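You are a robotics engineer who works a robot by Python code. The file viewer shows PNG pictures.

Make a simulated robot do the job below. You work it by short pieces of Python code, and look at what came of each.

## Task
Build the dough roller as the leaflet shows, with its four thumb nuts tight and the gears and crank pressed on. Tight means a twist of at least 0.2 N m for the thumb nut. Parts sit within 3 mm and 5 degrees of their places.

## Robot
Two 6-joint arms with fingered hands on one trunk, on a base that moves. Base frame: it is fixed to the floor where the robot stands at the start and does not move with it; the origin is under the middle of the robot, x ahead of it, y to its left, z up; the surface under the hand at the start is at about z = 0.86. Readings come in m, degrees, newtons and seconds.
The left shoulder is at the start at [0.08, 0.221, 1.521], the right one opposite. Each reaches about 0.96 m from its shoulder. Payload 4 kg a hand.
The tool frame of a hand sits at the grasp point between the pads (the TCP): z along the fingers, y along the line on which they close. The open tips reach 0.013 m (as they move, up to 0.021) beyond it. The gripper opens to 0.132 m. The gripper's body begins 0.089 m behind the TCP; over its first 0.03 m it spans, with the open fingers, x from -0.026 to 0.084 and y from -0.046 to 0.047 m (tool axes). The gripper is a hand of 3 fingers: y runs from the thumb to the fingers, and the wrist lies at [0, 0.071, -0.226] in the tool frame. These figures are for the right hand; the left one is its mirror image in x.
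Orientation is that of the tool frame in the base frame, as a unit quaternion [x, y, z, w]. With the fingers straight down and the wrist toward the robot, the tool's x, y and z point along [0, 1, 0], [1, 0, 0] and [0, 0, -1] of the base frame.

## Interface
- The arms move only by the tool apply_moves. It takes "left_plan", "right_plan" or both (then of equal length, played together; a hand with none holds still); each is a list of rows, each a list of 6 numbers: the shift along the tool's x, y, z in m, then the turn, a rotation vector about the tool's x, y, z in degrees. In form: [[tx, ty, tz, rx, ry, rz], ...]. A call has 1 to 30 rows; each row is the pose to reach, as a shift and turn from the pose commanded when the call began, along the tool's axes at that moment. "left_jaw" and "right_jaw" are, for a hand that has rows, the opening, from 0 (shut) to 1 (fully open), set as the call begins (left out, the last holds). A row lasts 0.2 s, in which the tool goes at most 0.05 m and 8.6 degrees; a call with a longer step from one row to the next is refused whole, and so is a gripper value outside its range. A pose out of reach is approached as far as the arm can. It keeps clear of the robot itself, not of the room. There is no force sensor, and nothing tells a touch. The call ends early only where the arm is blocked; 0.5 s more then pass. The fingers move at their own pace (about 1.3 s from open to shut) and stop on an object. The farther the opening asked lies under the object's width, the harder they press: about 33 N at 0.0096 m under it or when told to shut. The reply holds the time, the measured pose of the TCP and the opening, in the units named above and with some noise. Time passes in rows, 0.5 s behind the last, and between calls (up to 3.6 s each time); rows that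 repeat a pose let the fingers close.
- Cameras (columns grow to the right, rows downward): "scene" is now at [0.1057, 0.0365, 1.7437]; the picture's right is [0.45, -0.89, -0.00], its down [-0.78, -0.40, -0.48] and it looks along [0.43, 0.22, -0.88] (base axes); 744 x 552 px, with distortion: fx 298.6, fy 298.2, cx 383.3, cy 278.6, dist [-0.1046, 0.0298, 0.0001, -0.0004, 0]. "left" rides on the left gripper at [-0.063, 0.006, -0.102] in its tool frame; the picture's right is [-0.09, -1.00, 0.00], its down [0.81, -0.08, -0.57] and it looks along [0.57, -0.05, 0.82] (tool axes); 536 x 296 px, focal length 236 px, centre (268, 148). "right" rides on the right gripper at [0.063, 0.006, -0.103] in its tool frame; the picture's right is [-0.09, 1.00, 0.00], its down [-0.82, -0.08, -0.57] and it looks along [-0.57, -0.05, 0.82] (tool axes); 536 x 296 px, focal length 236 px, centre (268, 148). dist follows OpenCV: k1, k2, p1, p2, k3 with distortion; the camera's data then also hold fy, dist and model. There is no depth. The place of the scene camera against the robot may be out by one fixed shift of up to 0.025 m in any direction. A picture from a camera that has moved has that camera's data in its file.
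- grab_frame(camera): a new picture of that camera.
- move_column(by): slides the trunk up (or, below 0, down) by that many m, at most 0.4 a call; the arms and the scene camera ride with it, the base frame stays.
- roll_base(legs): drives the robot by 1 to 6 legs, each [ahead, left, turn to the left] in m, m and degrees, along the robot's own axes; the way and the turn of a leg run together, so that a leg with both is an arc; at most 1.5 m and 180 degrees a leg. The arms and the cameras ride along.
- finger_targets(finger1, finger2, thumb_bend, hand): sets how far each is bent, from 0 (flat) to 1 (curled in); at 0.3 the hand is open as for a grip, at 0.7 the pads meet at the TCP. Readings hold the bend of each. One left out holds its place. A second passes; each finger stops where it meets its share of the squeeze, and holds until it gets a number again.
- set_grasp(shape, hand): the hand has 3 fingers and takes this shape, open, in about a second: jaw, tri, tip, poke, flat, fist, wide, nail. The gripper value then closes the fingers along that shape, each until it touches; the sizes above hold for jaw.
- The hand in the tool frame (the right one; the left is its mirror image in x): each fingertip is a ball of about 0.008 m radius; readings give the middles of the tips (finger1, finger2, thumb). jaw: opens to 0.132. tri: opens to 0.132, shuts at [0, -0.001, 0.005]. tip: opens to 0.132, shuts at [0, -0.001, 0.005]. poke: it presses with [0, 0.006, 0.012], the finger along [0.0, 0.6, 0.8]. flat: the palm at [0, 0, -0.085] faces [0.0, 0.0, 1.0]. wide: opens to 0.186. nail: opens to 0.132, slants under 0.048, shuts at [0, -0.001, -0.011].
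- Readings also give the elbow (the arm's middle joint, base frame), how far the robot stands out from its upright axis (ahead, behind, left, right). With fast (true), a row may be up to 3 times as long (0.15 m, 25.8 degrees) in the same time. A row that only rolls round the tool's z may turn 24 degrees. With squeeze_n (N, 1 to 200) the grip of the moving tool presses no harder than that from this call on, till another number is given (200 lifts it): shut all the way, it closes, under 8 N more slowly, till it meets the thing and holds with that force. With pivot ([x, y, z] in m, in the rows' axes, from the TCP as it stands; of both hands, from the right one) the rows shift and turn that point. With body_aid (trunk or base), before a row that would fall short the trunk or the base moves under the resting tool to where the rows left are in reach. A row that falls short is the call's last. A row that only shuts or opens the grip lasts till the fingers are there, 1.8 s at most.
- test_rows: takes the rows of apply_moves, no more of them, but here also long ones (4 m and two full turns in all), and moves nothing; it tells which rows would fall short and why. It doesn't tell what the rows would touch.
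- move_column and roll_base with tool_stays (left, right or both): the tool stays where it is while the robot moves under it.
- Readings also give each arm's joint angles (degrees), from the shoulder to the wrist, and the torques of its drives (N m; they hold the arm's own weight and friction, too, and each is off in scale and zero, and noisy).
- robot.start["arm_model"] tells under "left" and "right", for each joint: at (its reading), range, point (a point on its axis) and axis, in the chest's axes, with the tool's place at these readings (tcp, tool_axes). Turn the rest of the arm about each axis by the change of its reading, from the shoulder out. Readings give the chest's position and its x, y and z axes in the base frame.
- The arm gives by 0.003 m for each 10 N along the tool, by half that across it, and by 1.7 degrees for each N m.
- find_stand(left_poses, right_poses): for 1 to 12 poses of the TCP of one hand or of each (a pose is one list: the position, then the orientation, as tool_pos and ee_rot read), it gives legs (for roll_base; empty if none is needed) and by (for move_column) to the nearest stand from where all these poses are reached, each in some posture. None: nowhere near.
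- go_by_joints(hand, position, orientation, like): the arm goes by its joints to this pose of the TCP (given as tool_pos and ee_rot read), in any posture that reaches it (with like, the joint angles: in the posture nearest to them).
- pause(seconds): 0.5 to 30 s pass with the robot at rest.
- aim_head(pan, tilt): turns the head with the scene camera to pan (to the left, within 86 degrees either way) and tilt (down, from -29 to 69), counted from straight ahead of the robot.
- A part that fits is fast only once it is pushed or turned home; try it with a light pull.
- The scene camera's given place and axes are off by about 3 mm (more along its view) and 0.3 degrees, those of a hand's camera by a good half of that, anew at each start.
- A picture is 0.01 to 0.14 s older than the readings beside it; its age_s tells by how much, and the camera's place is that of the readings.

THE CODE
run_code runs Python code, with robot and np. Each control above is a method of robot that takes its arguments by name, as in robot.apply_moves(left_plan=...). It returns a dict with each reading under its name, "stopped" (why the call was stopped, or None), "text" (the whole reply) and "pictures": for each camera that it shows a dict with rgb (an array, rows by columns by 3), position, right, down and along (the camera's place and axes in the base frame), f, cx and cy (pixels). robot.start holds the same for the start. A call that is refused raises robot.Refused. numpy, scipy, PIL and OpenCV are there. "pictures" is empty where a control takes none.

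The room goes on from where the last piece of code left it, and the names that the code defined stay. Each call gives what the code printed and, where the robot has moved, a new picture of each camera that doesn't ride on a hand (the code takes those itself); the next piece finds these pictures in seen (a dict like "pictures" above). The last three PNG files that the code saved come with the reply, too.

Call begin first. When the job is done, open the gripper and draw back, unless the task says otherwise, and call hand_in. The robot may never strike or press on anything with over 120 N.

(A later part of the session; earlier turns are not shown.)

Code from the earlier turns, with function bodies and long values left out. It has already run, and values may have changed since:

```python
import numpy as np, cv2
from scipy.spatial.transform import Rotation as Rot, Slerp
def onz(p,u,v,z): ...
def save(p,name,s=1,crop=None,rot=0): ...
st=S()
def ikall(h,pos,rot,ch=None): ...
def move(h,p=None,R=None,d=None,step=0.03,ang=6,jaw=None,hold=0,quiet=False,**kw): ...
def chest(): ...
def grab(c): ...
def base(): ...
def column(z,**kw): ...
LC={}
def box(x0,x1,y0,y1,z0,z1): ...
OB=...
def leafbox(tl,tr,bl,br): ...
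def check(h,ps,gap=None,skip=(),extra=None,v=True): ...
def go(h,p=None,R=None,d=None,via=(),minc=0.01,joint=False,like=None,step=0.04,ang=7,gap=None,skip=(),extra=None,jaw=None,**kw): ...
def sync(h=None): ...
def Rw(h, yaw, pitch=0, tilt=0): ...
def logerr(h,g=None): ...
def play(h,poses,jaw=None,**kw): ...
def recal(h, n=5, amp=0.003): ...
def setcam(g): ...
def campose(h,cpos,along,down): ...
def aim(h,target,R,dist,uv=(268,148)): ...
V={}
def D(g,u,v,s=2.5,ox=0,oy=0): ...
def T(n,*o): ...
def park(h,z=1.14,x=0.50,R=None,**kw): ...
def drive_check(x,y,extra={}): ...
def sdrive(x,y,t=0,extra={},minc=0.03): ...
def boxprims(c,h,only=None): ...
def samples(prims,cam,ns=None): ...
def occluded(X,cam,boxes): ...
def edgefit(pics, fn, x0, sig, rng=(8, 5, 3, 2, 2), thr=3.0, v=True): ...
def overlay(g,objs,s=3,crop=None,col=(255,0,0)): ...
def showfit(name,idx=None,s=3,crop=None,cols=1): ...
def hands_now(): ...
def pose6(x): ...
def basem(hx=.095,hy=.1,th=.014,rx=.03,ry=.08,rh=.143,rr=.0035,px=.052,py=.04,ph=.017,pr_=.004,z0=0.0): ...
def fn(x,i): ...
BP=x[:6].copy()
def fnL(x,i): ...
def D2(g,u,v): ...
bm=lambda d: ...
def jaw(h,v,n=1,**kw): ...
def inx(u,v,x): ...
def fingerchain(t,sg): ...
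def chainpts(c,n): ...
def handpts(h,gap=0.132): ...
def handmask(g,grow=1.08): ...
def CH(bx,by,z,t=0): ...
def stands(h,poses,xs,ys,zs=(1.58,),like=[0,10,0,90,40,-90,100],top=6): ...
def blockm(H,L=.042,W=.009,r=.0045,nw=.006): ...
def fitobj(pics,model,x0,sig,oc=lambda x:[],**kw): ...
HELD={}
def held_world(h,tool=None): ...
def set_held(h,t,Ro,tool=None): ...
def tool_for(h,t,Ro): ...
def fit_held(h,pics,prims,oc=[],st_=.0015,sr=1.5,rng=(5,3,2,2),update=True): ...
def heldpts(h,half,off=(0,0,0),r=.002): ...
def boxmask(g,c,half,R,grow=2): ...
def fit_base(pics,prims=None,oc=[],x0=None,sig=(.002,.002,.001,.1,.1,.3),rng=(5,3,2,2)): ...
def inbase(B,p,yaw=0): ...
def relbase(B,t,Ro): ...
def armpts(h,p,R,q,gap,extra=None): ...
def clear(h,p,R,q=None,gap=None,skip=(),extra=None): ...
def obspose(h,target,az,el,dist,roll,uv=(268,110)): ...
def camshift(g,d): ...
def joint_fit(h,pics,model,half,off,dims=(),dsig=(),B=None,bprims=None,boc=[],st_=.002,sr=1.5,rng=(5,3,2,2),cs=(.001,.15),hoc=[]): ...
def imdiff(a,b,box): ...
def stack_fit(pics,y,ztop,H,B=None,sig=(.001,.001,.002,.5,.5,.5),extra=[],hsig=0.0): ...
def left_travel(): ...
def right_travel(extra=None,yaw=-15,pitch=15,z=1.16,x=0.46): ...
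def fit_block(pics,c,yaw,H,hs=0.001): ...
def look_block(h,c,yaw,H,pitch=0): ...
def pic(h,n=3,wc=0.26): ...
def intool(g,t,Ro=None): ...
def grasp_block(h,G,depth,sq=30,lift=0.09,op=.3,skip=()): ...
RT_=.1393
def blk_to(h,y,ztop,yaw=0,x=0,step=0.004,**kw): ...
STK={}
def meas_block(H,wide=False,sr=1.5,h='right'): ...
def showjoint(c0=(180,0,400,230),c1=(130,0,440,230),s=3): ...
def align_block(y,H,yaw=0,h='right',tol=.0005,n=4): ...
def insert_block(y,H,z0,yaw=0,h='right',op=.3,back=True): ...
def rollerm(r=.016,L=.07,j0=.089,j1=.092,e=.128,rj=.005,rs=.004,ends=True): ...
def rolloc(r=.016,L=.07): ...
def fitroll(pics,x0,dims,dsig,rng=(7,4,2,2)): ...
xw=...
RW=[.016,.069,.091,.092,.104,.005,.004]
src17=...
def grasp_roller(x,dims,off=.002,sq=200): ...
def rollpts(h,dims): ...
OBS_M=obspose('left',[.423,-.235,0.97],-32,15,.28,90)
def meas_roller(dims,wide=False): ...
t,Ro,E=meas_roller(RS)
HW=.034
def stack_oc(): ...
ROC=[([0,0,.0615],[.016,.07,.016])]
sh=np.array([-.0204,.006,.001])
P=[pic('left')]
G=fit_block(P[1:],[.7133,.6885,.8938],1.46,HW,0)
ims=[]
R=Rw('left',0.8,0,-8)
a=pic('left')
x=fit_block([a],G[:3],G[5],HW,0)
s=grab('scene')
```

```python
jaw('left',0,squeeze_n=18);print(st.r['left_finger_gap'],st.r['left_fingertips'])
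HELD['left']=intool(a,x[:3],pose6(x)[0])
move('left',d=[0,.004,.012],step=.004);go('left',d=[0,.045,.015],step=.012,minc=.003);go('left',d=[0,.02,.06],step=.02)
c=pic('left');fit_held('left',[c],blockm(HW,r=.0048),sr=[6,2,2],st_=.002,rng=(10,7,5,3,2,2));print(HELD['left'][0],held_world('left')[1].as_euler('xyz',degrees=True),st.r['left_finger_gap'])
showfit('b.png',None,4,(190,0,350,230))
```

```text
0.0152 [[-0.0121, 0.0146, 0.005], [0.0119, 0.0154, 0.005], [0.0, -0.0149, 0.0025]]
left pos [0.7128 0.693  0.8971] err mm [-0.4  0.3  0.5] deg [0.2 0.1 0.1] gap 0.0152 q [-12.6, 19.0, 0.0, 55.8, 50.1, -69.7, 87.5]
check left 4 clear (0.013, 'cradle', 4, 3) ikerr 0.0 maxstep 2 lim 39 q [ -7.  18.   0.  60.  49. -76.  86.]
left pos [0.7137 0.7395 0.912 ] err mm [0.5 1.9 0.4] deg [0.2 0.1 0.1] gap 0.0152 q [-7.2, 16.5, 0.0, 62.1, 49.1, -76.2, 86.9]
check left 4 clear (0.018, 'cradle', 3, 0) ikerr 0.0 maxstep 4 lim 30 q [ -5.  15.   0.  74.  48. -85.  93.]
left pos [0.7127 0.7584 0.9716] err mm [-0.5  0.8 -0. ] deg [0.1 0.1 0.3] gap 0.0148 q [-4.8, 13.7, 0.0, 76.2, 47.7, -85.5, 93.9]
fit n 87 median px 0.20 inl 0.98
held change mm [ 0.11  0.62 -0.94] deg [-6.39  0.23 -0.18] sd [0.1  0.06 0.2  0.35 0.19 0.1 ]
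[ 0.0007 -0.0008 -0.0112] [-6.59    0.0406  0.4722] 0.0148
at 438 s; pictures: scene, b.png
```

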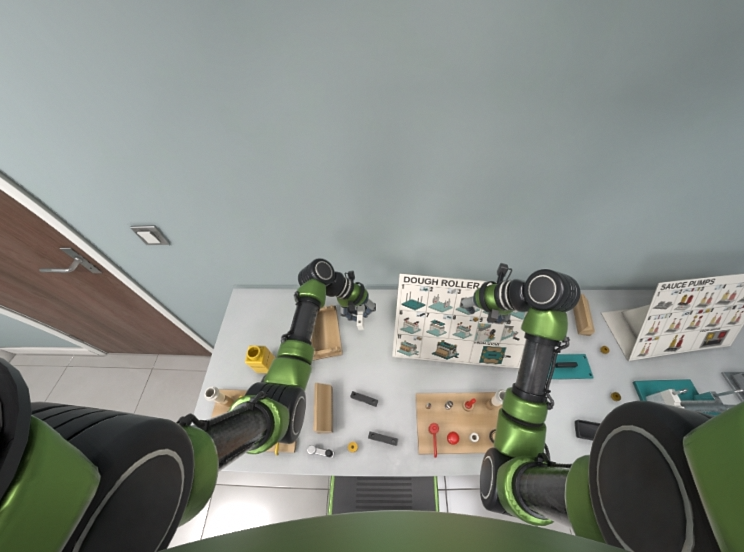

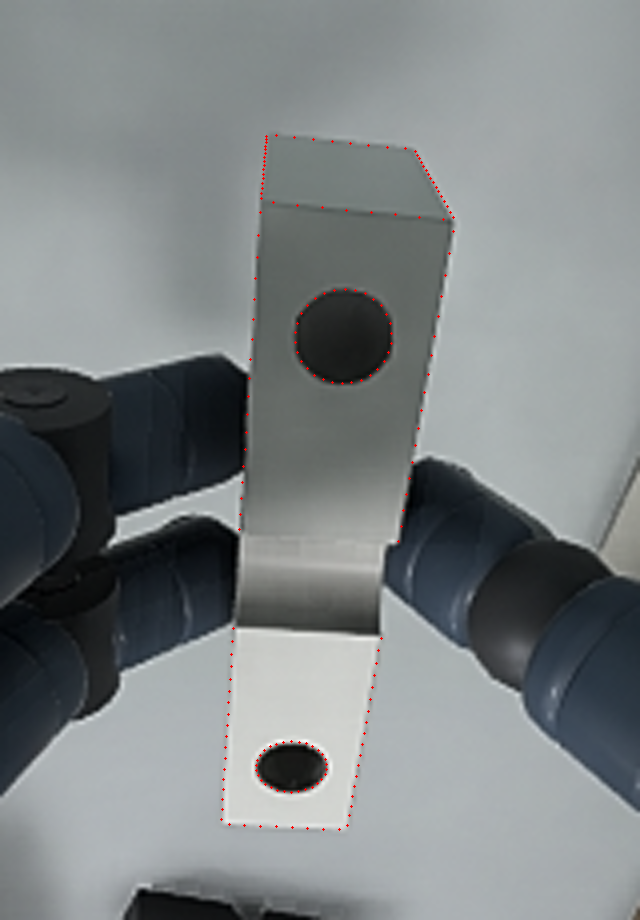

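```python
ex=heldpts('left',[.042,.009,HW/2],[0,0,-HW/2])
go('left',[0.62,0.88,1.13],Rw('left',15,10,-3),extra=ex)
sdrive(-0.15,-0.26,extra={'left':ex})
OBS_RR=obspose('right',[.423,-.321,1.02],40,10,.24,-90);print(OBS_RR[0],ikall('right',*OBS_RR))
go('right',OBS_RR[0]+[-.04,-.05,.06],OBS_RR[1],joint=True,like=[14,4,0,81,42,-86,-92])
c=pic('left');fit_held('left',[c],blockm(HW,r=.0048),sr=[3,1,1],rng=(7,5,3,2,2))
p,R=tool_for('left',*inbase(BP,[0,-.08,RT_+.025+HW]))
go('left',p+[0,0,.025],R,extra=ex);go('left',p,R,extra=ex,minc=0.005)
go('right',*OBS_RR,jaw=1,gap=.132)
def showjoint(c0=(160,0,380,230),c1=(110,0,430,230),s=3):
    f=st.fit;A=overlay(*f['fn'](f['x'],0),s,c0);B=np.rot90(overlay(*f['fn'](f['x'],1),s,c1),-1 if f['pics'][1]['h']=='left' else 1)
    Hh=max(A.shape[0],B.shape[0]);save(np.hstack([np.pad(x,((0,Hh-x.shape[0]),(0,0),(0,0))) for x in(A,B)]),'a.png')
align_block(-.08,HW,h='left')
```

```text
check left 6 clear (0.045, 'cradle', 51, 0) ikerr 0.0 maxstep 10 lim 13 q [   9.   -4.    0.  125.   43. -102.  109.]
left pos [0.6194 0.881  1.1299] err mm [-0.6  1.  -0.1] deg [-0.2 -0.   0.1] gap 0.0148 q [9.4, -4.6, 0.0, 125.8, 42.9, -101.6, 108.9]
drive clear (0.088, 'rpump', 40, 'left')
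base [-0.1418 -0.2661  0.2   ]
[ 0.3549 -0.418   1.0402] [array([ 20.0813,   2.8396,   0.    ,  82.4852,  41.5562, -90.4582, -96.8654]), array([  20.0757,    2.8435,    0.    ,   82.4911, -138.4421,   90.4556,   83.1483])]
check right 27 clear (0.146, 'rods', 18, 22) ikerr 0.0 maxstep 8 lim 10 q [  29.   -1.    0.   96.   42. -104.  -97.]
right pos [ 0.3157 -0.4683  1.1003] err mm [ 0.7 -0.2  0.1] deg [-0.2 -0.2 -0. ] gap 0.0325 q [29.7, -1.0, 0.0, 97.1, 41.6, -104.7, -97.3]
fit n 75 median px 0.16 inl 0.91
held change mm [ 0.01 -1.72  0.37] deg [ 2.81  0.46 -0.08] sd [0.15 0.07 0.31 0.68 0.29 0.11]
check left 8 clear (0.042, 'rods', 39, 7) ikerr 0.0 maxstep 8 lim 15 q [-21.  24.   0.  82.  41. -87. 116.]
left pos [ 0.4237 -0.3208  1.0885] err mm [-0.5 -1.1  1.3] deg [ 0.2 -0.1  0.3] gap 0.0144 q [-21.2, 22.9, 0.0, 83.6, 39.9, -86.9, 116.6]
check left 1 clear (0.017, 'rods', 39, 0) ikerr 0.0 maxstep 5 lim 31 q [-21.  23.   0.  79.  41. -84. 113.]
left pos [ 0.4251 -0.3214  1.0632] err mm [ 0.9 -1.7  1. ] deg [0.1 0.  0.3] gap 0.0144 q [-21.2, 22.4, 0.0, 80.2, 40.1, -84.1, 114.2]
check right 3 clear (0.048, 'other', 9, 2) ikerr 0.0 maxstep 5 lim 15 q [ 20.   3.   0.  83.  41. -91. -97.]
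right pos [ 0.3562 -0.4173  1.0398] err mm [ 1.3  0.8 -0.4] deg [-0.4 -0.   0.1] gap 0.1315 q [20.2, 2.2, 0.0, 83.6, 41.5, -90.7, -97.0]
fit n 399 median px 0.26 inl 0.81
change [-0.79  0.74 -0.27 -0.77 -0.84  0.09] sd [0.22 0.25 0.22 0.47 0.16 0.13] dims []
cams [[-1.04, -0.1, -0.89, 0.0, 0.05, 0.05], [-2.31, -1.86, 0.09, -0.01, 0.15, -0.12]]
in base mm [ -0.01 -80.65 199.58] euler [-0.62 -0.81  0.36]
bottom holes [array([ 30.47, -80.83, 166.01]), array([-29.53, -81.2 , 165.16])]
err 1.29
fit n 368 median px 0.23 inl 0.80
change [-0.08  0.96 -1.47 -0.18 -0.16 -0.25] sd [0.21 0.26 0.26 0.41 0.17 0.13] dims []
cams [[-0.39, -0.55, -0.76, -0.02, -0.0, 0.0], [-1.18, -1.19, -0.38, -0.04, 0.13, -0.03]]
in base mm [  0.29 -80.3  177.07] euler [ 0.02 -0.4   0.05]
bottom holes [array([ 30.53, -80.26, 143.28]), array([-29.47, -80.31, 142.86])]
err 0.62
fit n 379 median px 0.21 inl 0.80
change [-0.45  0.51 -0.55 -0.22  0.22 -0.23] sd [0.21 0.25 0.22 0.41 0.17 0.13] dims []
cams [[-0.48, -1.17, -1.12, -0.07, 0.01, 0.06], [-1.35, -1.23, -0.45, -0.06, 0.12, -0.04]]
in base mm [  0.43 -80.02 177.96] euler [ 0.06  0.08 -0.  ]
bottom holes [array([ 30.38, -79.99, 143.92]), array([-29.62, -79.99, 144.  ])]
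err 0.38
at 458 s; pictures: scene, a.png
```

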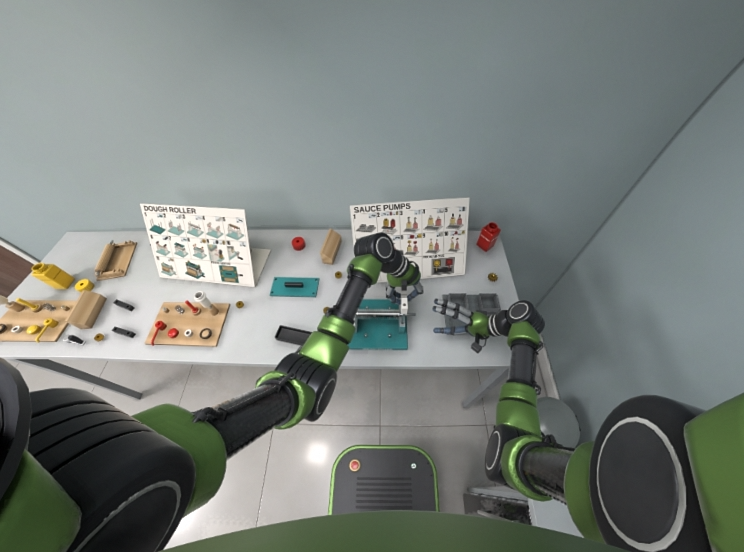

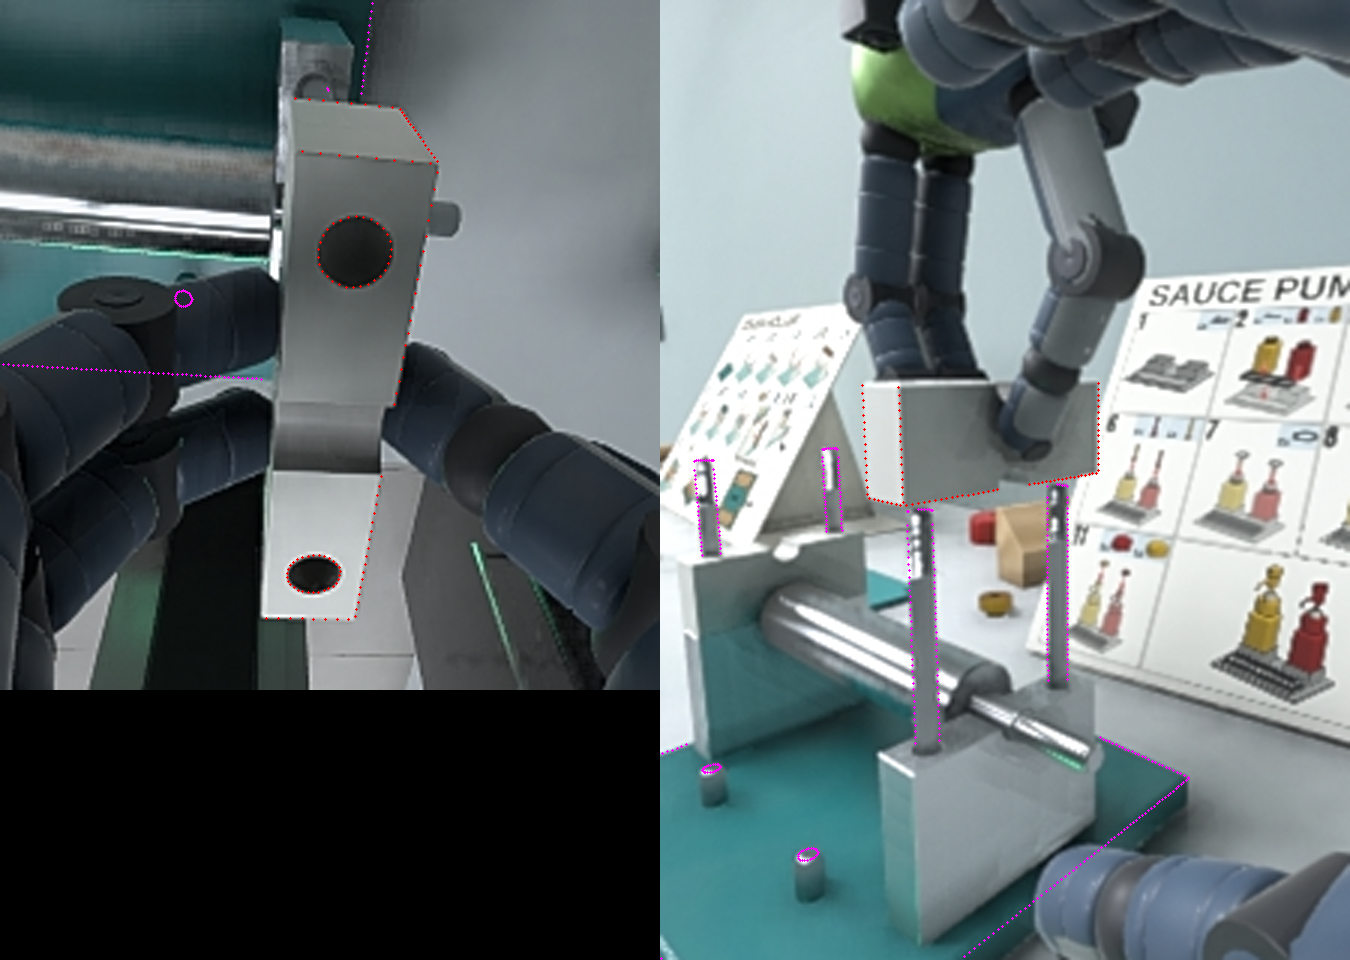

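```python
insert_block(-.08,HW,.067,op=.24,h='left');STK[-.08]=.0955
b=pic('right');save(b,'b.png',2.5,(0,0,436,296),rot=1)
```

```text
left pos [ 0.4232 -0.32    1.0284] err mm [-0.4 -1.4  0.3] deg [ 0.3 -0.1  0.2] gap 0.0148 q [-21.1, 22.9, 0.0, 73.9, 40.5, -81.0, 110.8]
fit n 353 median px 0.23 inl 0.81
change [-1.03  1.26  0.13 -0.24  0.2  -0.32] sd [0.21 0.26 0.25 0.45 0.17 0.14] dims []
cams [[-0.56, -0.58, -0.76, -0.0, 0.03, 0.0], [-1.2, -1.09, -0.53, -0.05, 0.12, -0.03]]
in base mm [ -0.28 -80.14 164.89] euler [ 0.08  0.23 -0.03]
bottom holes [array([ 29.58, -80.11, 130.77]), array([-30.42, -80.08, 131.01])]
torque change [-0.74 -0.88 -0.04 -0.34  0.01  0.06 -0.06]
left pos [ 0.4248 -0.3195  0.9696] err mm [ 1.1 -0.9  1.4] deg [ 0.3 -0.1  0.2] gap 0.0148 q [-21.0, 24.0, 0.0, 62.1, 42.2, -73.0, 103.5]
[-0.46, 18.44, 1.95, 6.65, 0.43, 0.32, 0.05]
left pos [ 0.4248 -0.319   0.9677] err mm [ 1.1 -0.3  3.3] deg [ 0.3 -0.1  0.2] gap 0.0148 q [-21.1, 24.2, 0.0, 61.3, 42.3, -72.6, 103.2]
[-1.62, 16.78, 2.16, 5.2, 0.25, 0.4, -0.02]
left pos [ 0.4242 -0.3193  1.0613] err mm [ 0.6 -0.6  1.3] deg [ 0.3 -0.2  0.2] gap 0.0322 q [-21.1, 23.1, 0.0, 78.8, 40.1, -84.9, 114.1]
at 467 s; pictures: scene, b.png
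```

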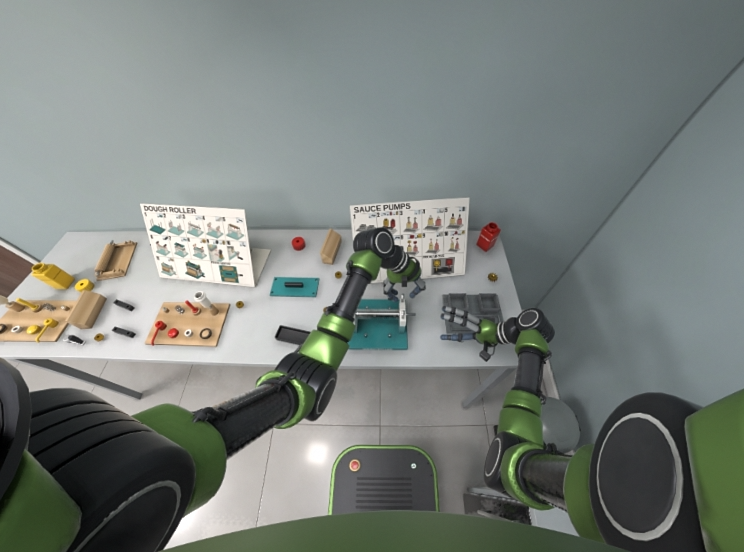

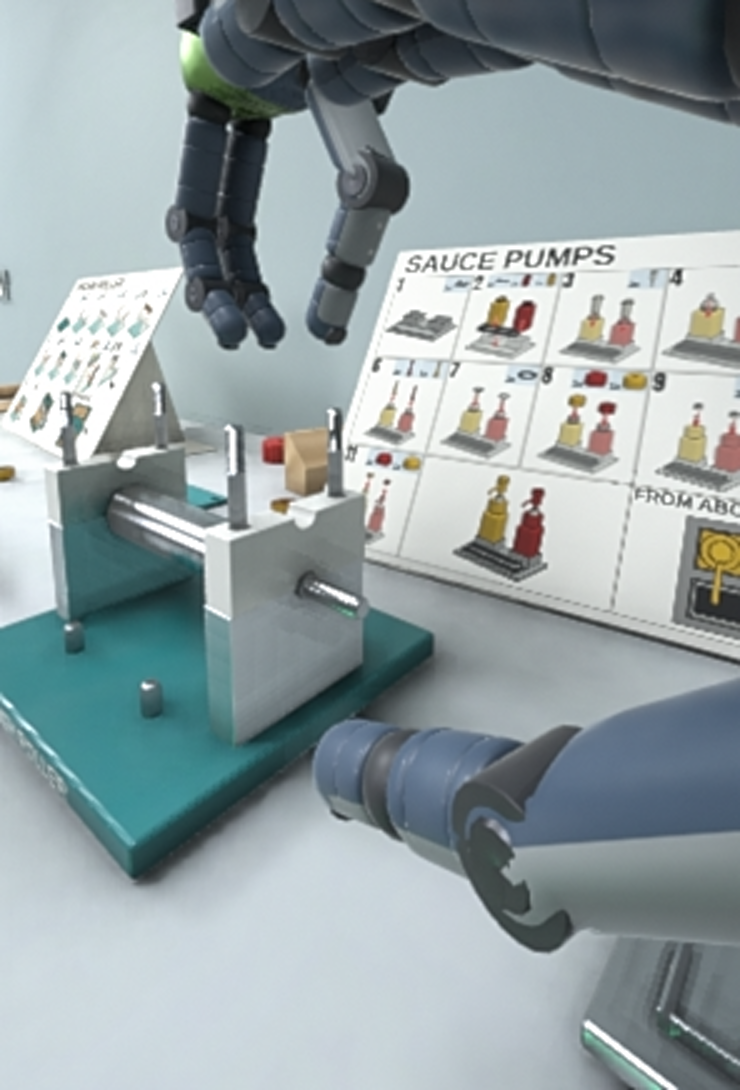

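```python
src19=r'''
def to_obs(h):
    b=base();m=1 if h=='right' else -1;p=st.cmd[h][0]
    if p[2]<1.10: go(h,d=[0,0,1.10-p[2]] if st.r[h+'_joint angles'][6]>0 else [-.01,-.02*m,.04],minc=0.003)
    R=obspose(h,[0,0,0],30*m,0,.2,-90*m)[1]
    go(h,[b[0]+0.50,b[1]-0.22*m,1.19],R,joint=True,like=[32,0,0,105,52,-102,-86])
def to_work(h,yaw=None,pitch=15,z=1.16,x=.46,extra=None):
    b=base();m=1 if h=='right' else -1;p=st.cmd[h][0];yaw=-15*m if yaw is None else yaw
    if p[2]<1.09: go(h,d=[0,0,1.10-p[2]] if st.r[h+'_joint angles'][6]>0 else [-.01,-.02*m,.04],minc=0.003,extra=extra)
    go(h,[b[0]+x,b[1]-0.24*m,z],Rw(h,yaw,pitch),joint=True,like=[13,-3,0,130,41,-105,106],extra=extra)
def stack_oc(): return [([0,y,z/2],[.043,.010,z/2+.001]) for y,z in STK.items()]+ROC
def showjoint(c0=(160,0,380,230),c1=(110,0,430,230),s=3):
    f=st.fit;A=overlay(*f['fn'](f['x'],0),s,c0);B=np.rot90(overlay(*f['fn'](f['x'],1),s,c1),-1 if f['pics'][1]['h']=='left' else 1)
    Hh=max(A.shape[0],B.shape[0]);save(np.hstack([np.pad(x,((0,Hh-x.shape[0]),(0,0),(0,0))) for x in(A,B)]),'a.png')
def rollpts(h,dims):
    t,Rh=HELD[h];P=[[x,0,0,.016] for x in np.linspace(-.06,.06,7)]+[[x,0,0,.005] for x in(-.088,.088,dims[4]-.004)];P=np.array(P)
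    return np.c_[t+Rh.apply(P[:,:3]),P[:,3]]
'''
open('h19.py','w').write(src19);exec(src19)
go('left',[0.40,-0.05,1.13],Rw('left',10,15),via=[(st.cmd['left'][0]+[0,0,.04],st.cmd['left'][1])])
to_obs('left');to_work('right')
sdrive(0.11,0.88)
go('right',[0.68,0.93,1.02],Rw('right',12,30),jaw=.6);recal('right');P=[pic('right')]
go('right',[0.69,0.935,0.98],Rw('right',12,12));P.append(pic('right'))
xw2=fitroll(P,xw[:6],RW,[0]*7);showfit('a.png',None,2,(150,0,400,250),2)
```

```text
check left 8 clear (0.065, 'rods', 0, 0) ikerr 0.0 maxstep 6 lim 15 q [   8.    8.    0.  112.   40. -100.  101.]
left pos [ 0.3992 -0.0513  1.1303] err mm [-0.8 -1.3  0.3] deg [ 0.2 -0.1  0.1] gap 0.0322 q [7.9, 7.0, 0.0, 112.7, 40.1, -100.0, 100.8]
check left 23 clear (0.126, 'rods', 18, 0) ikerr 0.0 maxstep 9 lim 13 q [  32.    1.    0.  104.   52. -102.  -86.]
left pos [ 0.3575 -0.0474  1.191 ] err mm [-0.7 -1.3  1. ] deg [-0.1 -0.1 -0.2] gap 0.0322 q [31.9, 0.4, 0.0, 105.3, 51.8, -102.1, -86.4]
check right 2 clear (0.117, 'table', 18, 0) ikerr 0.0 maxstep 4 lim 14 q [  27.   -0.    0.   92.   41. -101.  -98.]
right pos [ 0.3235 -0.4561  1.0794] err mm [ 1.1  1.  -0.8] deg [-0.2 -0.   0.2] gap 0.1315 q [27.6, -0.5, 0.0, 93.2, 41.3, -100.7, -98.0]
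check right 27 clear (0.125, 'rods', 18, 3) ikerr 0.0 maxstep 8 lim 10 q [  13.   -2.    0.  129.   41. -105.  106.]
right pos [ 0.3181 -0.5059  1.1591] err mm [-0.   0.2 -0.9] deg [-0.1  0.2 -0.2] gap 0.1315 q [12.7, -2.9, 0.0, 129.7, 40.8, -105.2, 106.0]
drive clear (0.12, 'rpump', 22, 'left')
base [0.1001 0.8657 0.4   ]
check right 9 clear (0.038, 'ybottle', 18, 8) ikerr 0.0 maxstep 7 lim 15 q [-25.  10.   0.  86.  37. -63.  85.]
right pos [0.6803 0.9313 1.0192] err mm [ 0.3  1.3 -0.8] deg [0.  0.1 0.1] gap 0.0796 q [-25.2, 9.4, 0.0, 86.9, 36.8, -63.3, 85.5]
recal right 10 [ 0.75  0.64 -0.82] [0.03 0.04 0.14]
check right 3 clear (0.029, 'cradle', 9, 2) ikerr 0.0 maxstep 8 lim 43 q [-23.  23.   0.  65.  39. -72.  90.]
right pos [0.6904 0.9335 0.9804] err mm [ 0.4 -1.5  0.4] deg [-0.   0.3  0. ] gap 0.0796 q [-23.4, 22.1, 0.0, 66.9, 38.8, -72.5, 90.8]
fit n 249 median px 0.13 inl 0.94
[ 0.6922  0.9336  0.8904  0.      0.1541 12.2122  0.016   0.069   0.091   0.092   0.104   0.005   0.004 ] [0.0005 0.0005 0.0005 0.     0.2379 0.073  0.     0.     0.     0.     0.     0.     0.    ]
at 496 s; pictures: scene, a.png
```

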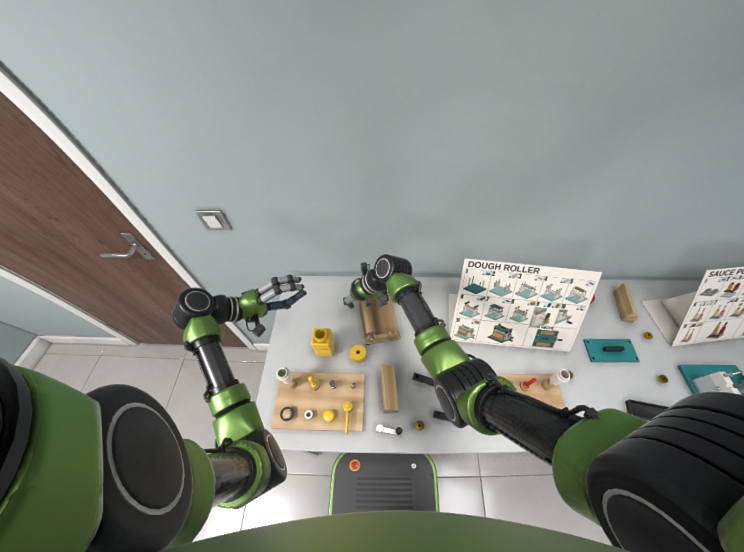

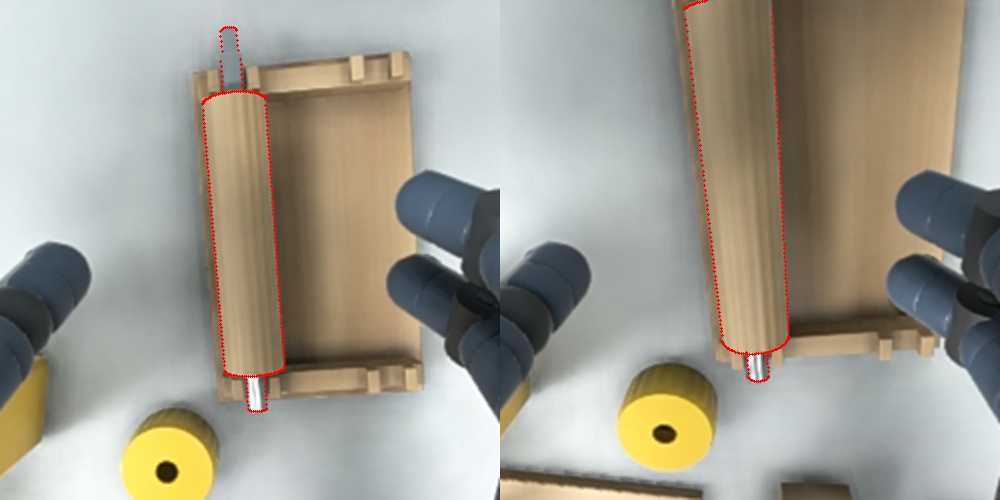

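```python
src17=src17.replace("c[2]=.8915","c[2]=.8905");exec(src17)
grasp_roller(xw2,RW,off=.001)
ex=rollpts('right',RW)
go('right',d=[0,0,.09],extra=ex)
go('right',[0.58,0.70,1.13],Rw('right',-55,0),extra=ex,step=.03,ang=6,via=[([.62,.85,1.1],Rw('right',-30,0))])
sdrive(-0.07,0.18,extra={'right':ex})
p,R=tool_for('right',*inbase(BP,[0,0,.185],-90))
go('right',p+[0,0,.04],R,extra=ex);go('right',p,R,extra=ex)
OBS_M=obspose('left',[.423,-.235,0.99],-32,15,.28,90)
go('left',*OBS_M,via=[(OBS_M[0]+[0,.08,.06],OBS_M[1])],jaw=1,gap=.132)
t,Ro,E=meas_roller(RW,True);set_held('right',t,Ro)
blk_to('right',0,.0955+.026,-90,step=.01)
t,Ro,E=meas_roller(RW);showjoint((100,0,440,296),(100,0,440,296))
```

```text
check right 2 clear (0.052, 'ybottle', 22, 0) ikerr 0.0 maxstep 17 lim 35 q [-22.  36.   0.  37.  42. -71.  87.]
right pos [0.6931 0.9322 0.9406] err mm [-0.1 -1.6  0.1] deg [-0.1 -0.2 -0. ] gap 0.043 q [-22.3, 34.6, 0.0, 40.5, 41.3, -71.6, 88.1]
check right 5 clear (0.018, 'table', 0, 4) ikerr 8.6 maxstep 13 lim 10 q [-22.  45.   0.  12.  48. -57.  73.]
Traceback (most recent call last):
  File "code71", line 2, in <module>
    grasp_roller(xw2,RW,off=.001)
    ~~~~~~~~~~~~^^^^^^^^^^^^^^^^^
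AssertionError: unsafe path
at 497 s; pictures: scene
```

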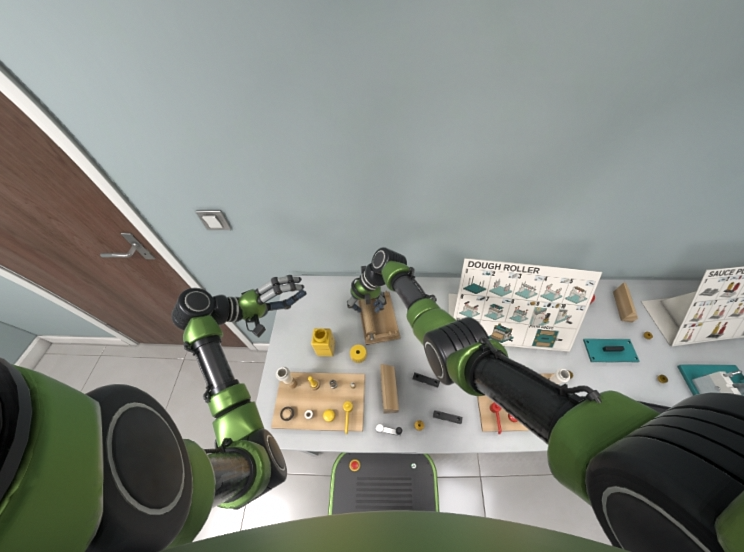

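```python
go('right',d=[0,0,.09]);column(1.52);recal('right')
grasp_roller(xw2,RW,off=.001)
ex=rollpts('right',RW)
go('right',d=[0,0,.03],extra=ex);column(1.579)
go('right',[0.58,0.70,1.13],Rw('right',-55,0),extra=ex,step=.03,ang=6,via=[([.62,.85,1.1],Rw('right',-30,0))])
sdrive(-0.07,0.18,extra={'right':ex})
p,R=tool_for('right',*inbase(BP,[0,0,.185],-90))
go('right',p+[0,0,.04],R,extra=ex);go('right',p,R,extra=ex)
OBS_M=obspose('left',[.423,-.235,0.99],-32,15,.28,90)
go('left',*OBS_M,via=[(OBS_M[0]+[0,.08,.06],OBS_M[1])],jaw=1,gap=.132)
t,Ro,E=meas_roller(RW,True);set_held('right',t,Ro)
blk_to('right',0,.0955+.026,-90,step=.01)
t,Ro,E=meas_roller(RW);showjoint((100,0,440,296),(100,0,440,296))
```

```text
check right 3 clear (0.022, 'cradle', 0, 0) ikerr 0.0 maxstep 8 lim 30 q [-22.  31.   0.  61.  39. -85. 100.]
right pos [0.6933 0.9332 1.0314] err mm [ 0.1 -0.6  0.9] deg [-0.1  0.  -0. ] gap 0.0452 q [-22.3, 30.2, 0.0, 63.3, 39.1, -85.9, 100.4]
chest [0.1055 0.8656 1.5203]
recal right 10 [ 0.51 -0.85  0.38] [-0.08  0.01  0.07]
check right 1 clear (0.056, 'ybottle', 22, 0) ikerr 0.0 maxstep 8 lim 34 q [-22.  32.   0.  55.  40. -81.  96.]
right pos [0.693  0.9353 0.9409] err mm [-0.2  1.5  0.4] deg [-0.  -0.1 -0. ] gap 0.0452 q [-22.3, 30.9, 0.0, 57.2, 39.6, -81.6, 96.8]
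check right 5 clear (0.018, 'table', 0, 4) ikerr 0.0 maxstep 4 lim 36 q [-22.  35.   0.  42.  41. -73.  89.]
right pos [0.6928 0.9335 0.8939] err mm [-0.4 -0.3  0.4] deg [ 0.1 -0.  -0.1] gap 0.0452 q [-22.2, 33.4, 0.0, 44.9, 41.1, -74.0, 90.2]
fit n 89 median px 0.26 inl 0.82
offset in tool [ 0.36 -0.3   1.5 ] 12.157642554324958
right pos [0.6934 0.9355 0.8929] err mm [-0.1  1.4  0.9] deg [ 0.1 -0.1 -0.1] gap 0.0452 q [-22.3, 33.6, 0.0, 44.3, 41.2, -73.7, 90.0]
gap 0.0282 [[0.0114, 0.0221, 0.0049], [-0.012, 0.0229, 0.006], [0.0006, -0.0198, 0.0027]] [-0.33, 27.19, -2.38, 7.42, 0.48, 0.11, -0.17]
right pos [0.6928 0.9347 0.9634] err mm [-0.7  0.5  1.4] deg [ 0.1 -0.  -0.1] gap 0.0283 q [-22.3, 30.3, 0.0, 61.6, 39.4, -84.5, 99.3]
gap 0.0283 [-0.28, 26.64, -2.33, 8.15, 0.48, 0.23, -0.16]
fit n 79 median px 0.11 inl 0.92
held change mm [-0.71  1.56  0.26] deg [ 0.    0.45 -0.02] sd [0.72 0.05 0.28 0.   0.33 0.06]
[-0.0017  0.0016  0.0023] [179.9999  -0.4468   0.0157]
check right 1 clear (0.038, 'cradle', 41, 0) ikerr 0.0 maxstep 3 lim 27 q [-22.  31.   0.  65.  39. -88. 102.]
right pos [0.6931 0.9351 0.9923] err mm [-0.4  1.   0.3] deg [ 0.1 -0.1 -0.1] gap 0.0289 q [-22.3, 30.1, 0.0, 67.1, 39.2, -88.4, 102.5]
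chest [0.1065 0.8677 1.5782]
check right 14 clear (0.082, 'leaf1', 44, 11) ikerr 0.0 maxstep 6 lim 19 q [ -2.  -1.   0. 124.  20. -88. 153.]
right pos [0.5782 0.6994 1.1318] err mm [-1.8 -0.6  1.8] deg [0.2 0.3 0.1] gap 0.0281 q [-1.5, -1.3, 0.0, 124.7, 20.8, -88.4, 153.1]
drive clear (0.099, 'leaf1', 49, 'right')
base [-0.0731  0.19    0.    ]
check right 7 clear (0.064, 'rods', 41, 6) ikerr 0.0 maxstep 5 lim 20 q [ 30.   7.   0. 110.  19. -81. 152.]
right pos [ 0.4253 -0.2438  1.1027] err mm [ 0.7 -0.7  0.5] deg [-0.  -0.3  0.2] gap 0.0283 q [30.8, 6.1, 0.0, 110.7, 19.6, -81.3, 151.8]
check right 1 clear (0.024, 'rods', 41, 0) ikerr 0.0 maxstep 6 lim 22 q [ 30.   5.   0. 105.  19. -75. 150.]
right pos [ 0.4269 -0.2414  1.0612] err mm [ 2.3  1.7 -1. ] deg [-0.  -0.3  0.2] gap 0.0283 q [30.7, 4.3, 0.0, 105.9, 20.0, -75.1, 149.6]
check left 15 clear (0.074, 'rods', 18, 14) ikerr 0.0 maxstep 8 lim 16 q [-55.   5.   0.  81.  13. -50. -16.]
left pos [ 0.3161 -0.123   1.0297] err mm [ 1.4 -0.2 -0.5] deg [ 0.3 -0.2 -0.1] gap 0.1319 q [-55.3, 4.9, 0.0, 81.5, 12.6, -50.3, -15.7]
fit n 495 median px 0.20 inl 0.81
change [ 1.42 -0.91  0.19  0.   -0.54  0.06] sd [0.23 0.26 0.18 0.   0.12 0.09] dims []
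cams [[0.16, -0.93, -0.04, -0.05, -0.01, 0.02], [1.36, -1.61, -0.78, 0.1, -0.07, 0.01]]
in base mm [  2.32  -0.68 185.04] euler [  0.18  -0.45 -89.68]
journals [array([  2.77, -80.68, 185.66]), array([  1.87,  79.32, 184.42])]
right pos [ 0.4229 -0.2409  0.9987] err mm [0.8 1.5 0. ] deg [-0.2 -0.1  0.1] gap 0.0282 q [30.7, 2.6, 0.0, 97.2, 21.0, -65.6, 146.3]
fit n 502 median px 0.24 inl 0.79
change [-0.85  0.01  0.74  0.    0.11 -0.33] sd [0.12 0.21 0.17 0.   0.14 0.09] dims []
cams [[0.26, -0.5, 0.6, -0.05, 0.07, -0.03], [1.31, -1.42, -0.89, 0.08, -0.05, -0.0]]
in base mm [ -0.45   0.83 121.28] euler [  0.05  -0.09 -90.17]
journals [array([ -0.68, -79.17, 121.41]), array([ -0.22,  80.83, 121.15])]
at 531 s; pictures: scene, a.png
```

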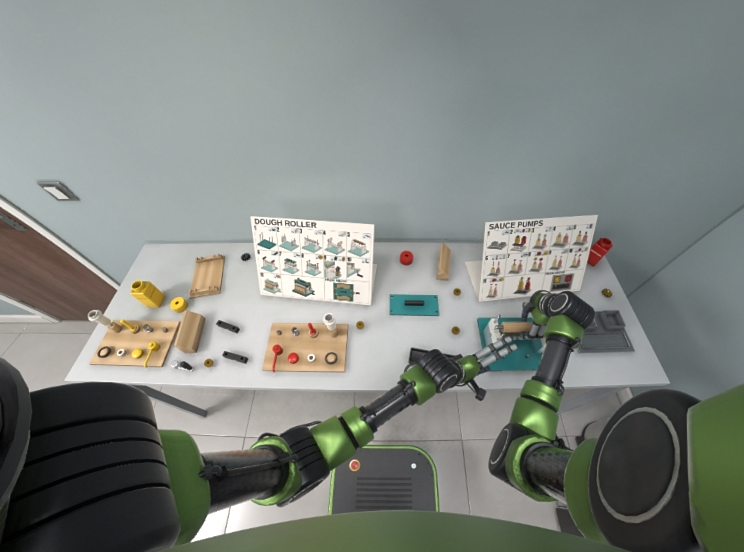

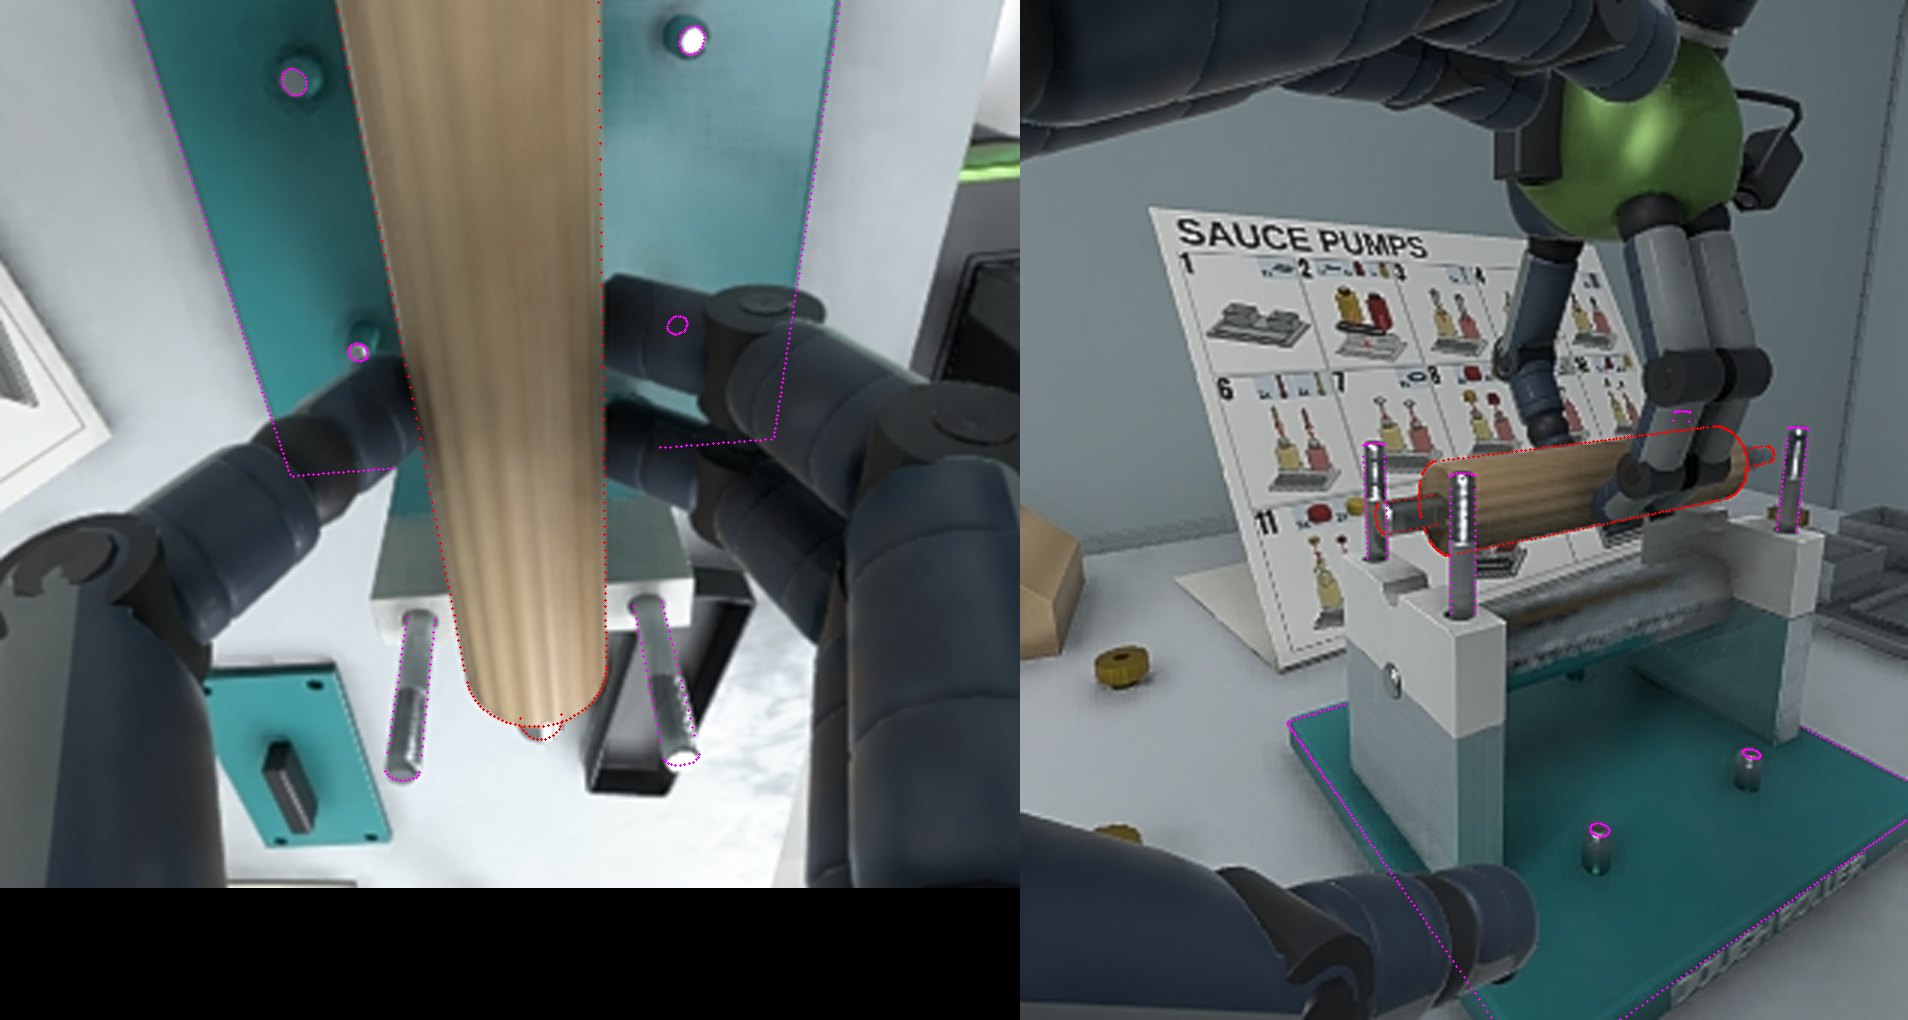

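```python
set_held('right',t,Ro);blk_to('right',0,.0955+.019,-90)
t,Ro,E=meas_roller(RW)
assert abs(E[0][1]+E[1][1])/2<.0012
move('right',d=[0,0,-.009],step=.003,hold=1);t,Ro,E=meas_roller(RW)
zb=(E[0][2]+E[1][2])/2;assert abs(zb-.1055)<.002 and abs(E[0][2]-E[1][2])<.003
set_held('right',t,Ro);blk_to('right',0,.0955,-90,step=.002)
t,Ro,E=meas_roller(RW)
assert max(E[0][2],E[1][2])<.0975
jaw('right',.36);move('right',d=[0,0,.03],step=.01,quiet=True);move('right',d=[0,0,.07],step=.03)
b=pic('left');save(b,'b.png',2.5,(100,0,536,296),rot=-1)
ROC=[([0,0,.0615],[.016,.07,.016]),([0,0,.0955],[.016,.07,.016])]
left_travel()
go('right',[.423,-.245,1.07],Rw('right',-90,30),jaw=.9,gap=.12);a=pic('right');save(a,'c.png',2.5,(130,0,400,296))
```

```text
right pos [ 0.422  -0.2431  0.9911] err mm [-0.7  0.2 -0.8] deg [-0.3 -0.1 -0.1] gap 0.0282 q [30.9, 2.7, 0.0, 96.0, 21.3, -64.7, 145.7]
fit n 486 median px 0.26 inl 0.79
change [-0.16 -0.7   1.56  0.   -0.1  -0.19] sd [0.12 0.21 0.18 0.   0.15 0.09] dims []
cams [[0.54, -0.7, 1.11, -0.04, 0.08, -0.04], [1.28, -1.34, -0.76, 0.1, -0.08, 0.01]]
in base mm [ -0.39  -0.38 115.05] euler [  0.17  -0.42 -90.21]
journals [array([ -0.67, -80.38, 115.63]), array([ -0.1 ,  79.62, 114.47])]
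right pos [ 0.4239 -0.2422  0.9834] err mm [1.2 1.  0.5] deg [-0.3 -0.1 -0. ] gap 0.0282 q [30.8, 2.6, 0.0, 94.7, 21.5, -63.3, 145.2]
fit n 477 median px 0.24 inl 0.78
change [-0.77 -0.3   0.97  0.    0.   -0.21] sd [0.11 0.23 0.18 0.   0.15 0.09] dims []
cams [[-0.06, -0.38, 0.55, -0.0, 0.1, -0.05], [1.39, -1.41, -0.93, 0.09, -0.08, -0.01]]
in base mm [ -0.12   0.41 106.35] euler [  0.14  -0.25 -90.17]
journals [array([ -0.35, -79.59, 106.7 ]), array([  0.11,  80.41, 106.  ])]
right pos [ 0.4249 -0.2424  0.9728] err mm [2.1 1.2 0.8] deg [ 0.1 -0.2 -0.2] gap 0.0282 q [31.0, 2.9, 0.0, 92.7, 22.3, -62.1, 144.5]
fit n 453 median px 0.25 inl 0.79
change [-0.71 -0.1   0.16  0.   -0.22  0.02] sd [0.11 0.23 0.19 0.   0.16 0.09] dims []
cams [[-0.19, -0.11, 0.66, -0.02, 0.04, -0.0], [1.41, -1.49, -1.15, 0.09, -0.06, 0.02]]
in base mm [ 0.24  0.57 96.21] euler [  0.19  -0.13 -90.15]
journals [array([  0.03, -79.43,  96.38]), array([ 0.45, 80.57, 96.03])]
right pos [ 0.4231 -0.2426  1.0732] err mm [0.4 1.  1.2] deg [ 0.  -0.2 -0.2] gap 0.0467 q [31.0, 4.8, 0.0, 107.2, 20.1, -77.3, 150.7]
check left 16 clear (0.076, 'other', 29, 1) ikerr 0.0 maxstep 8 lim 12 q [  33.    1.    0.  105.   52. -103.  -87.]
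left pos [0.428  0.4094 1.1881] err mm [ 1.1 -0.6 -1.9] deg [ 0.   0.3 -0.1] gap 0.1319 q [33.0, 0.0, 0.0, 106.0, 51.8, -103.0, -86.7]
check right 5 clear (0.038, 'rods', 9, 4) ikerr 0.0 maxstep 7 lim 17 q [ 15.  -3.   0. 110. -13. -60. 155.]
right pos [ 0.4228 -0.2448  1.0707] err mm [-0.2  0.2  0.7] deg [-0.1 -0.2  0.2] gap 0.1194 q [15.7, -3.4, 0.0, 110.4, -12.9, -59.9, 154.5]
at 544 s; pictures: scene, b.png, c.png
```

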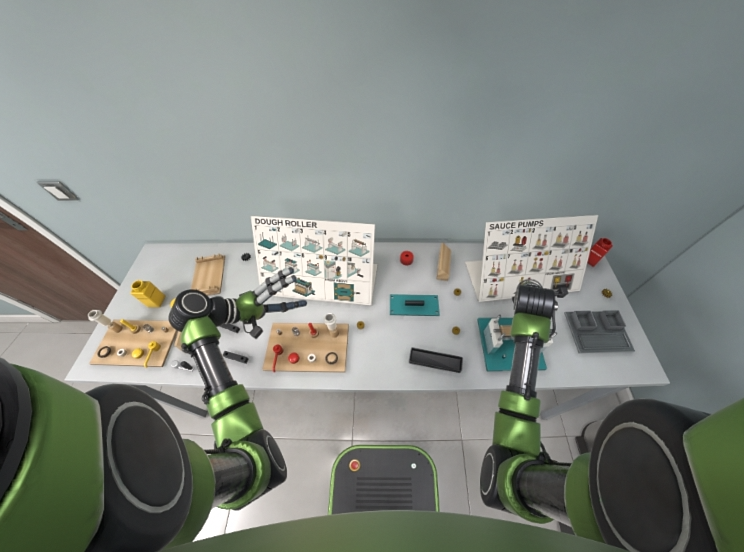

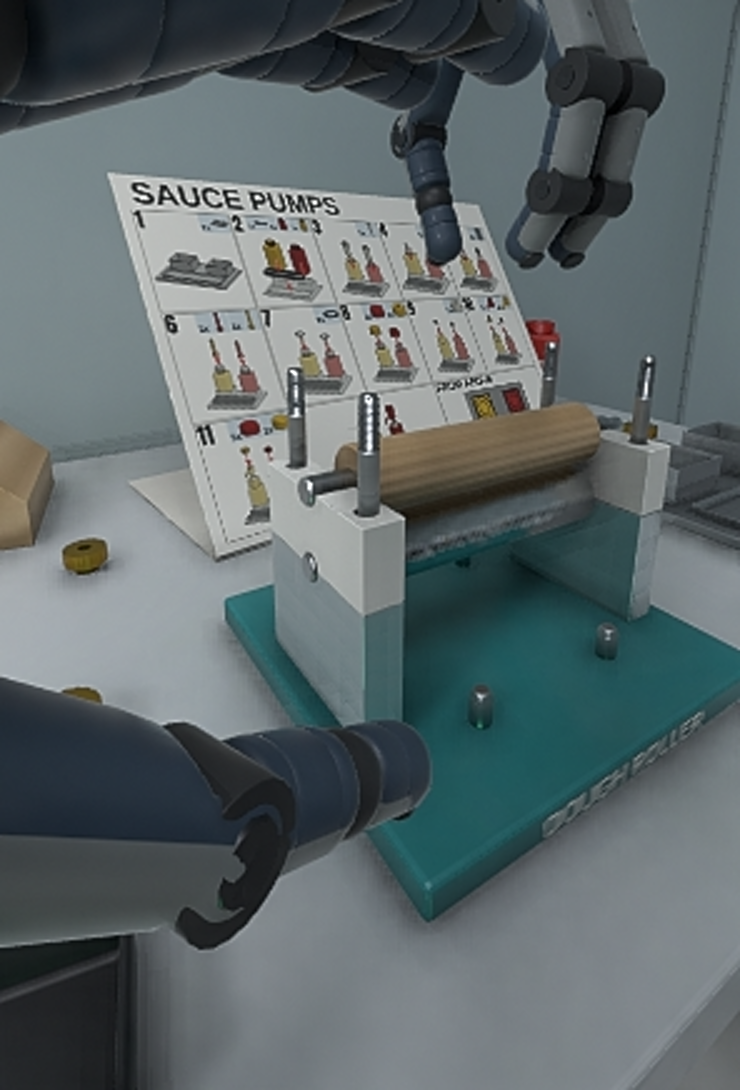

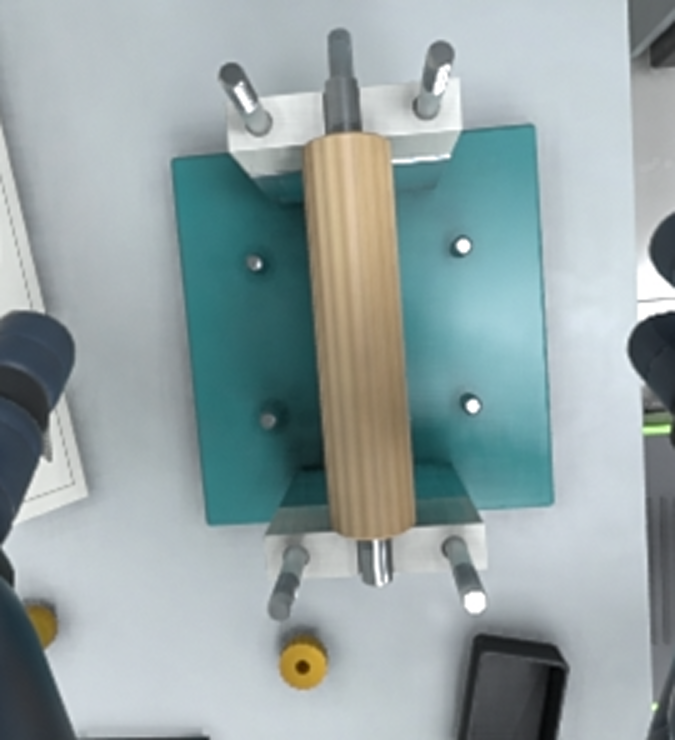

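```python
right_travel(yaw=-50,pitch=5,z=1.13)
a=onz(*D(V['caps'],705,1301),.878);b=onz(*D(V['caps'],876,1332),.878);c=(a+b)/2;yaw=np.degrees(np.arctan2(*(b-a)[[1,0]]));print(c,yaw)
_=stands('right',[(c,Rw('right',yaw)),(c+[0,0,.12],Rw('right',yaw))],(-.13,-.06),(1.1,1.17,1.24),top=3)
sdrive(-0.09,1.17)
HC=.018
G=look_block('right',c,yaw,HC)
```

```text
check right 8 clear (0.065, 'rods', 9, 0) ikerr 0.0 maxstep 6 lim 18 q [  8.  -4.   0. 127.  26. -91. 138.]
right pos [ 0.3862 -0.0487  1.1301] err mm [-0.8  1.3  0.1] deg [-0.1  0.2  0.4] gap 0.1194 q [8.1, -4.9, 0.0, 128.1, 25.9, -91.1, 137.8]
[0.3651 0.6826 0.878 ] -103.58226602279464
(np.float64(31.0), -0.06, 1.24, 1.58, [49, 9, 0, 68, 30, -47, 129], [49, 6, 0, 92, 24, -66, 141])
(np.float64(25.4), -0.13, 1.24, 1.58, [43, 18, 0, 55, 28, -41, 135], [43, 14, 0, 82, 21, -61, 147])
(np.float64(23.4), -0.06, 1.17, 1.58, [42, 1, 0, 78, 25, -46, 139], [42, -1, 0, 101, 20, -64, 149])
drive clear (0.098, 'rpump', 18, 'left')
base [-0.0838  1.1735 -0.6   ]
check right 8 clear (0.092, 'rboard', 18, 7) ikerr 0.0 maxstep 6 lim 22 q [ 39.   2.   0.  95.  19. -61. 150.]
right pos [0.3643 0.6817 0.977 ] err mm [-0.8 -0.9 -1. ] deg [-0.  -0.   0.3] gap 0.0804 q [39.7, 1.2, 0.0, 95.0, 19.5, -60.7, 148.9]
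recal right 10 [ 0.22  0.82 -1.54] [0.09 0.08 0.31]
check right 2 clear (0.058, 'table', 0, 1) ikerr 0.0 maxstep 5 lim 24 q [ 40.   3.   0.  86.  21. -54. 145.]
right pos [0.3628 0.674  0.9349] err mm [0.  1.2 1.9] deg [ 0.2  0.2 -0.4] gap 0.0804 q [40.8, 2.3, 0.0, 86.7, 21.4, -54.4, 145.4]
fit n 167 median px 0.19 inl 0.96
block [   0.3651    0.6843    0.8785    0.        0.     -103.3357    0.0185] [0.0001 0.0001 0.0004 0.     0.     0.1065 0.0008]
at 559 s; pictures: scene, a.png
```

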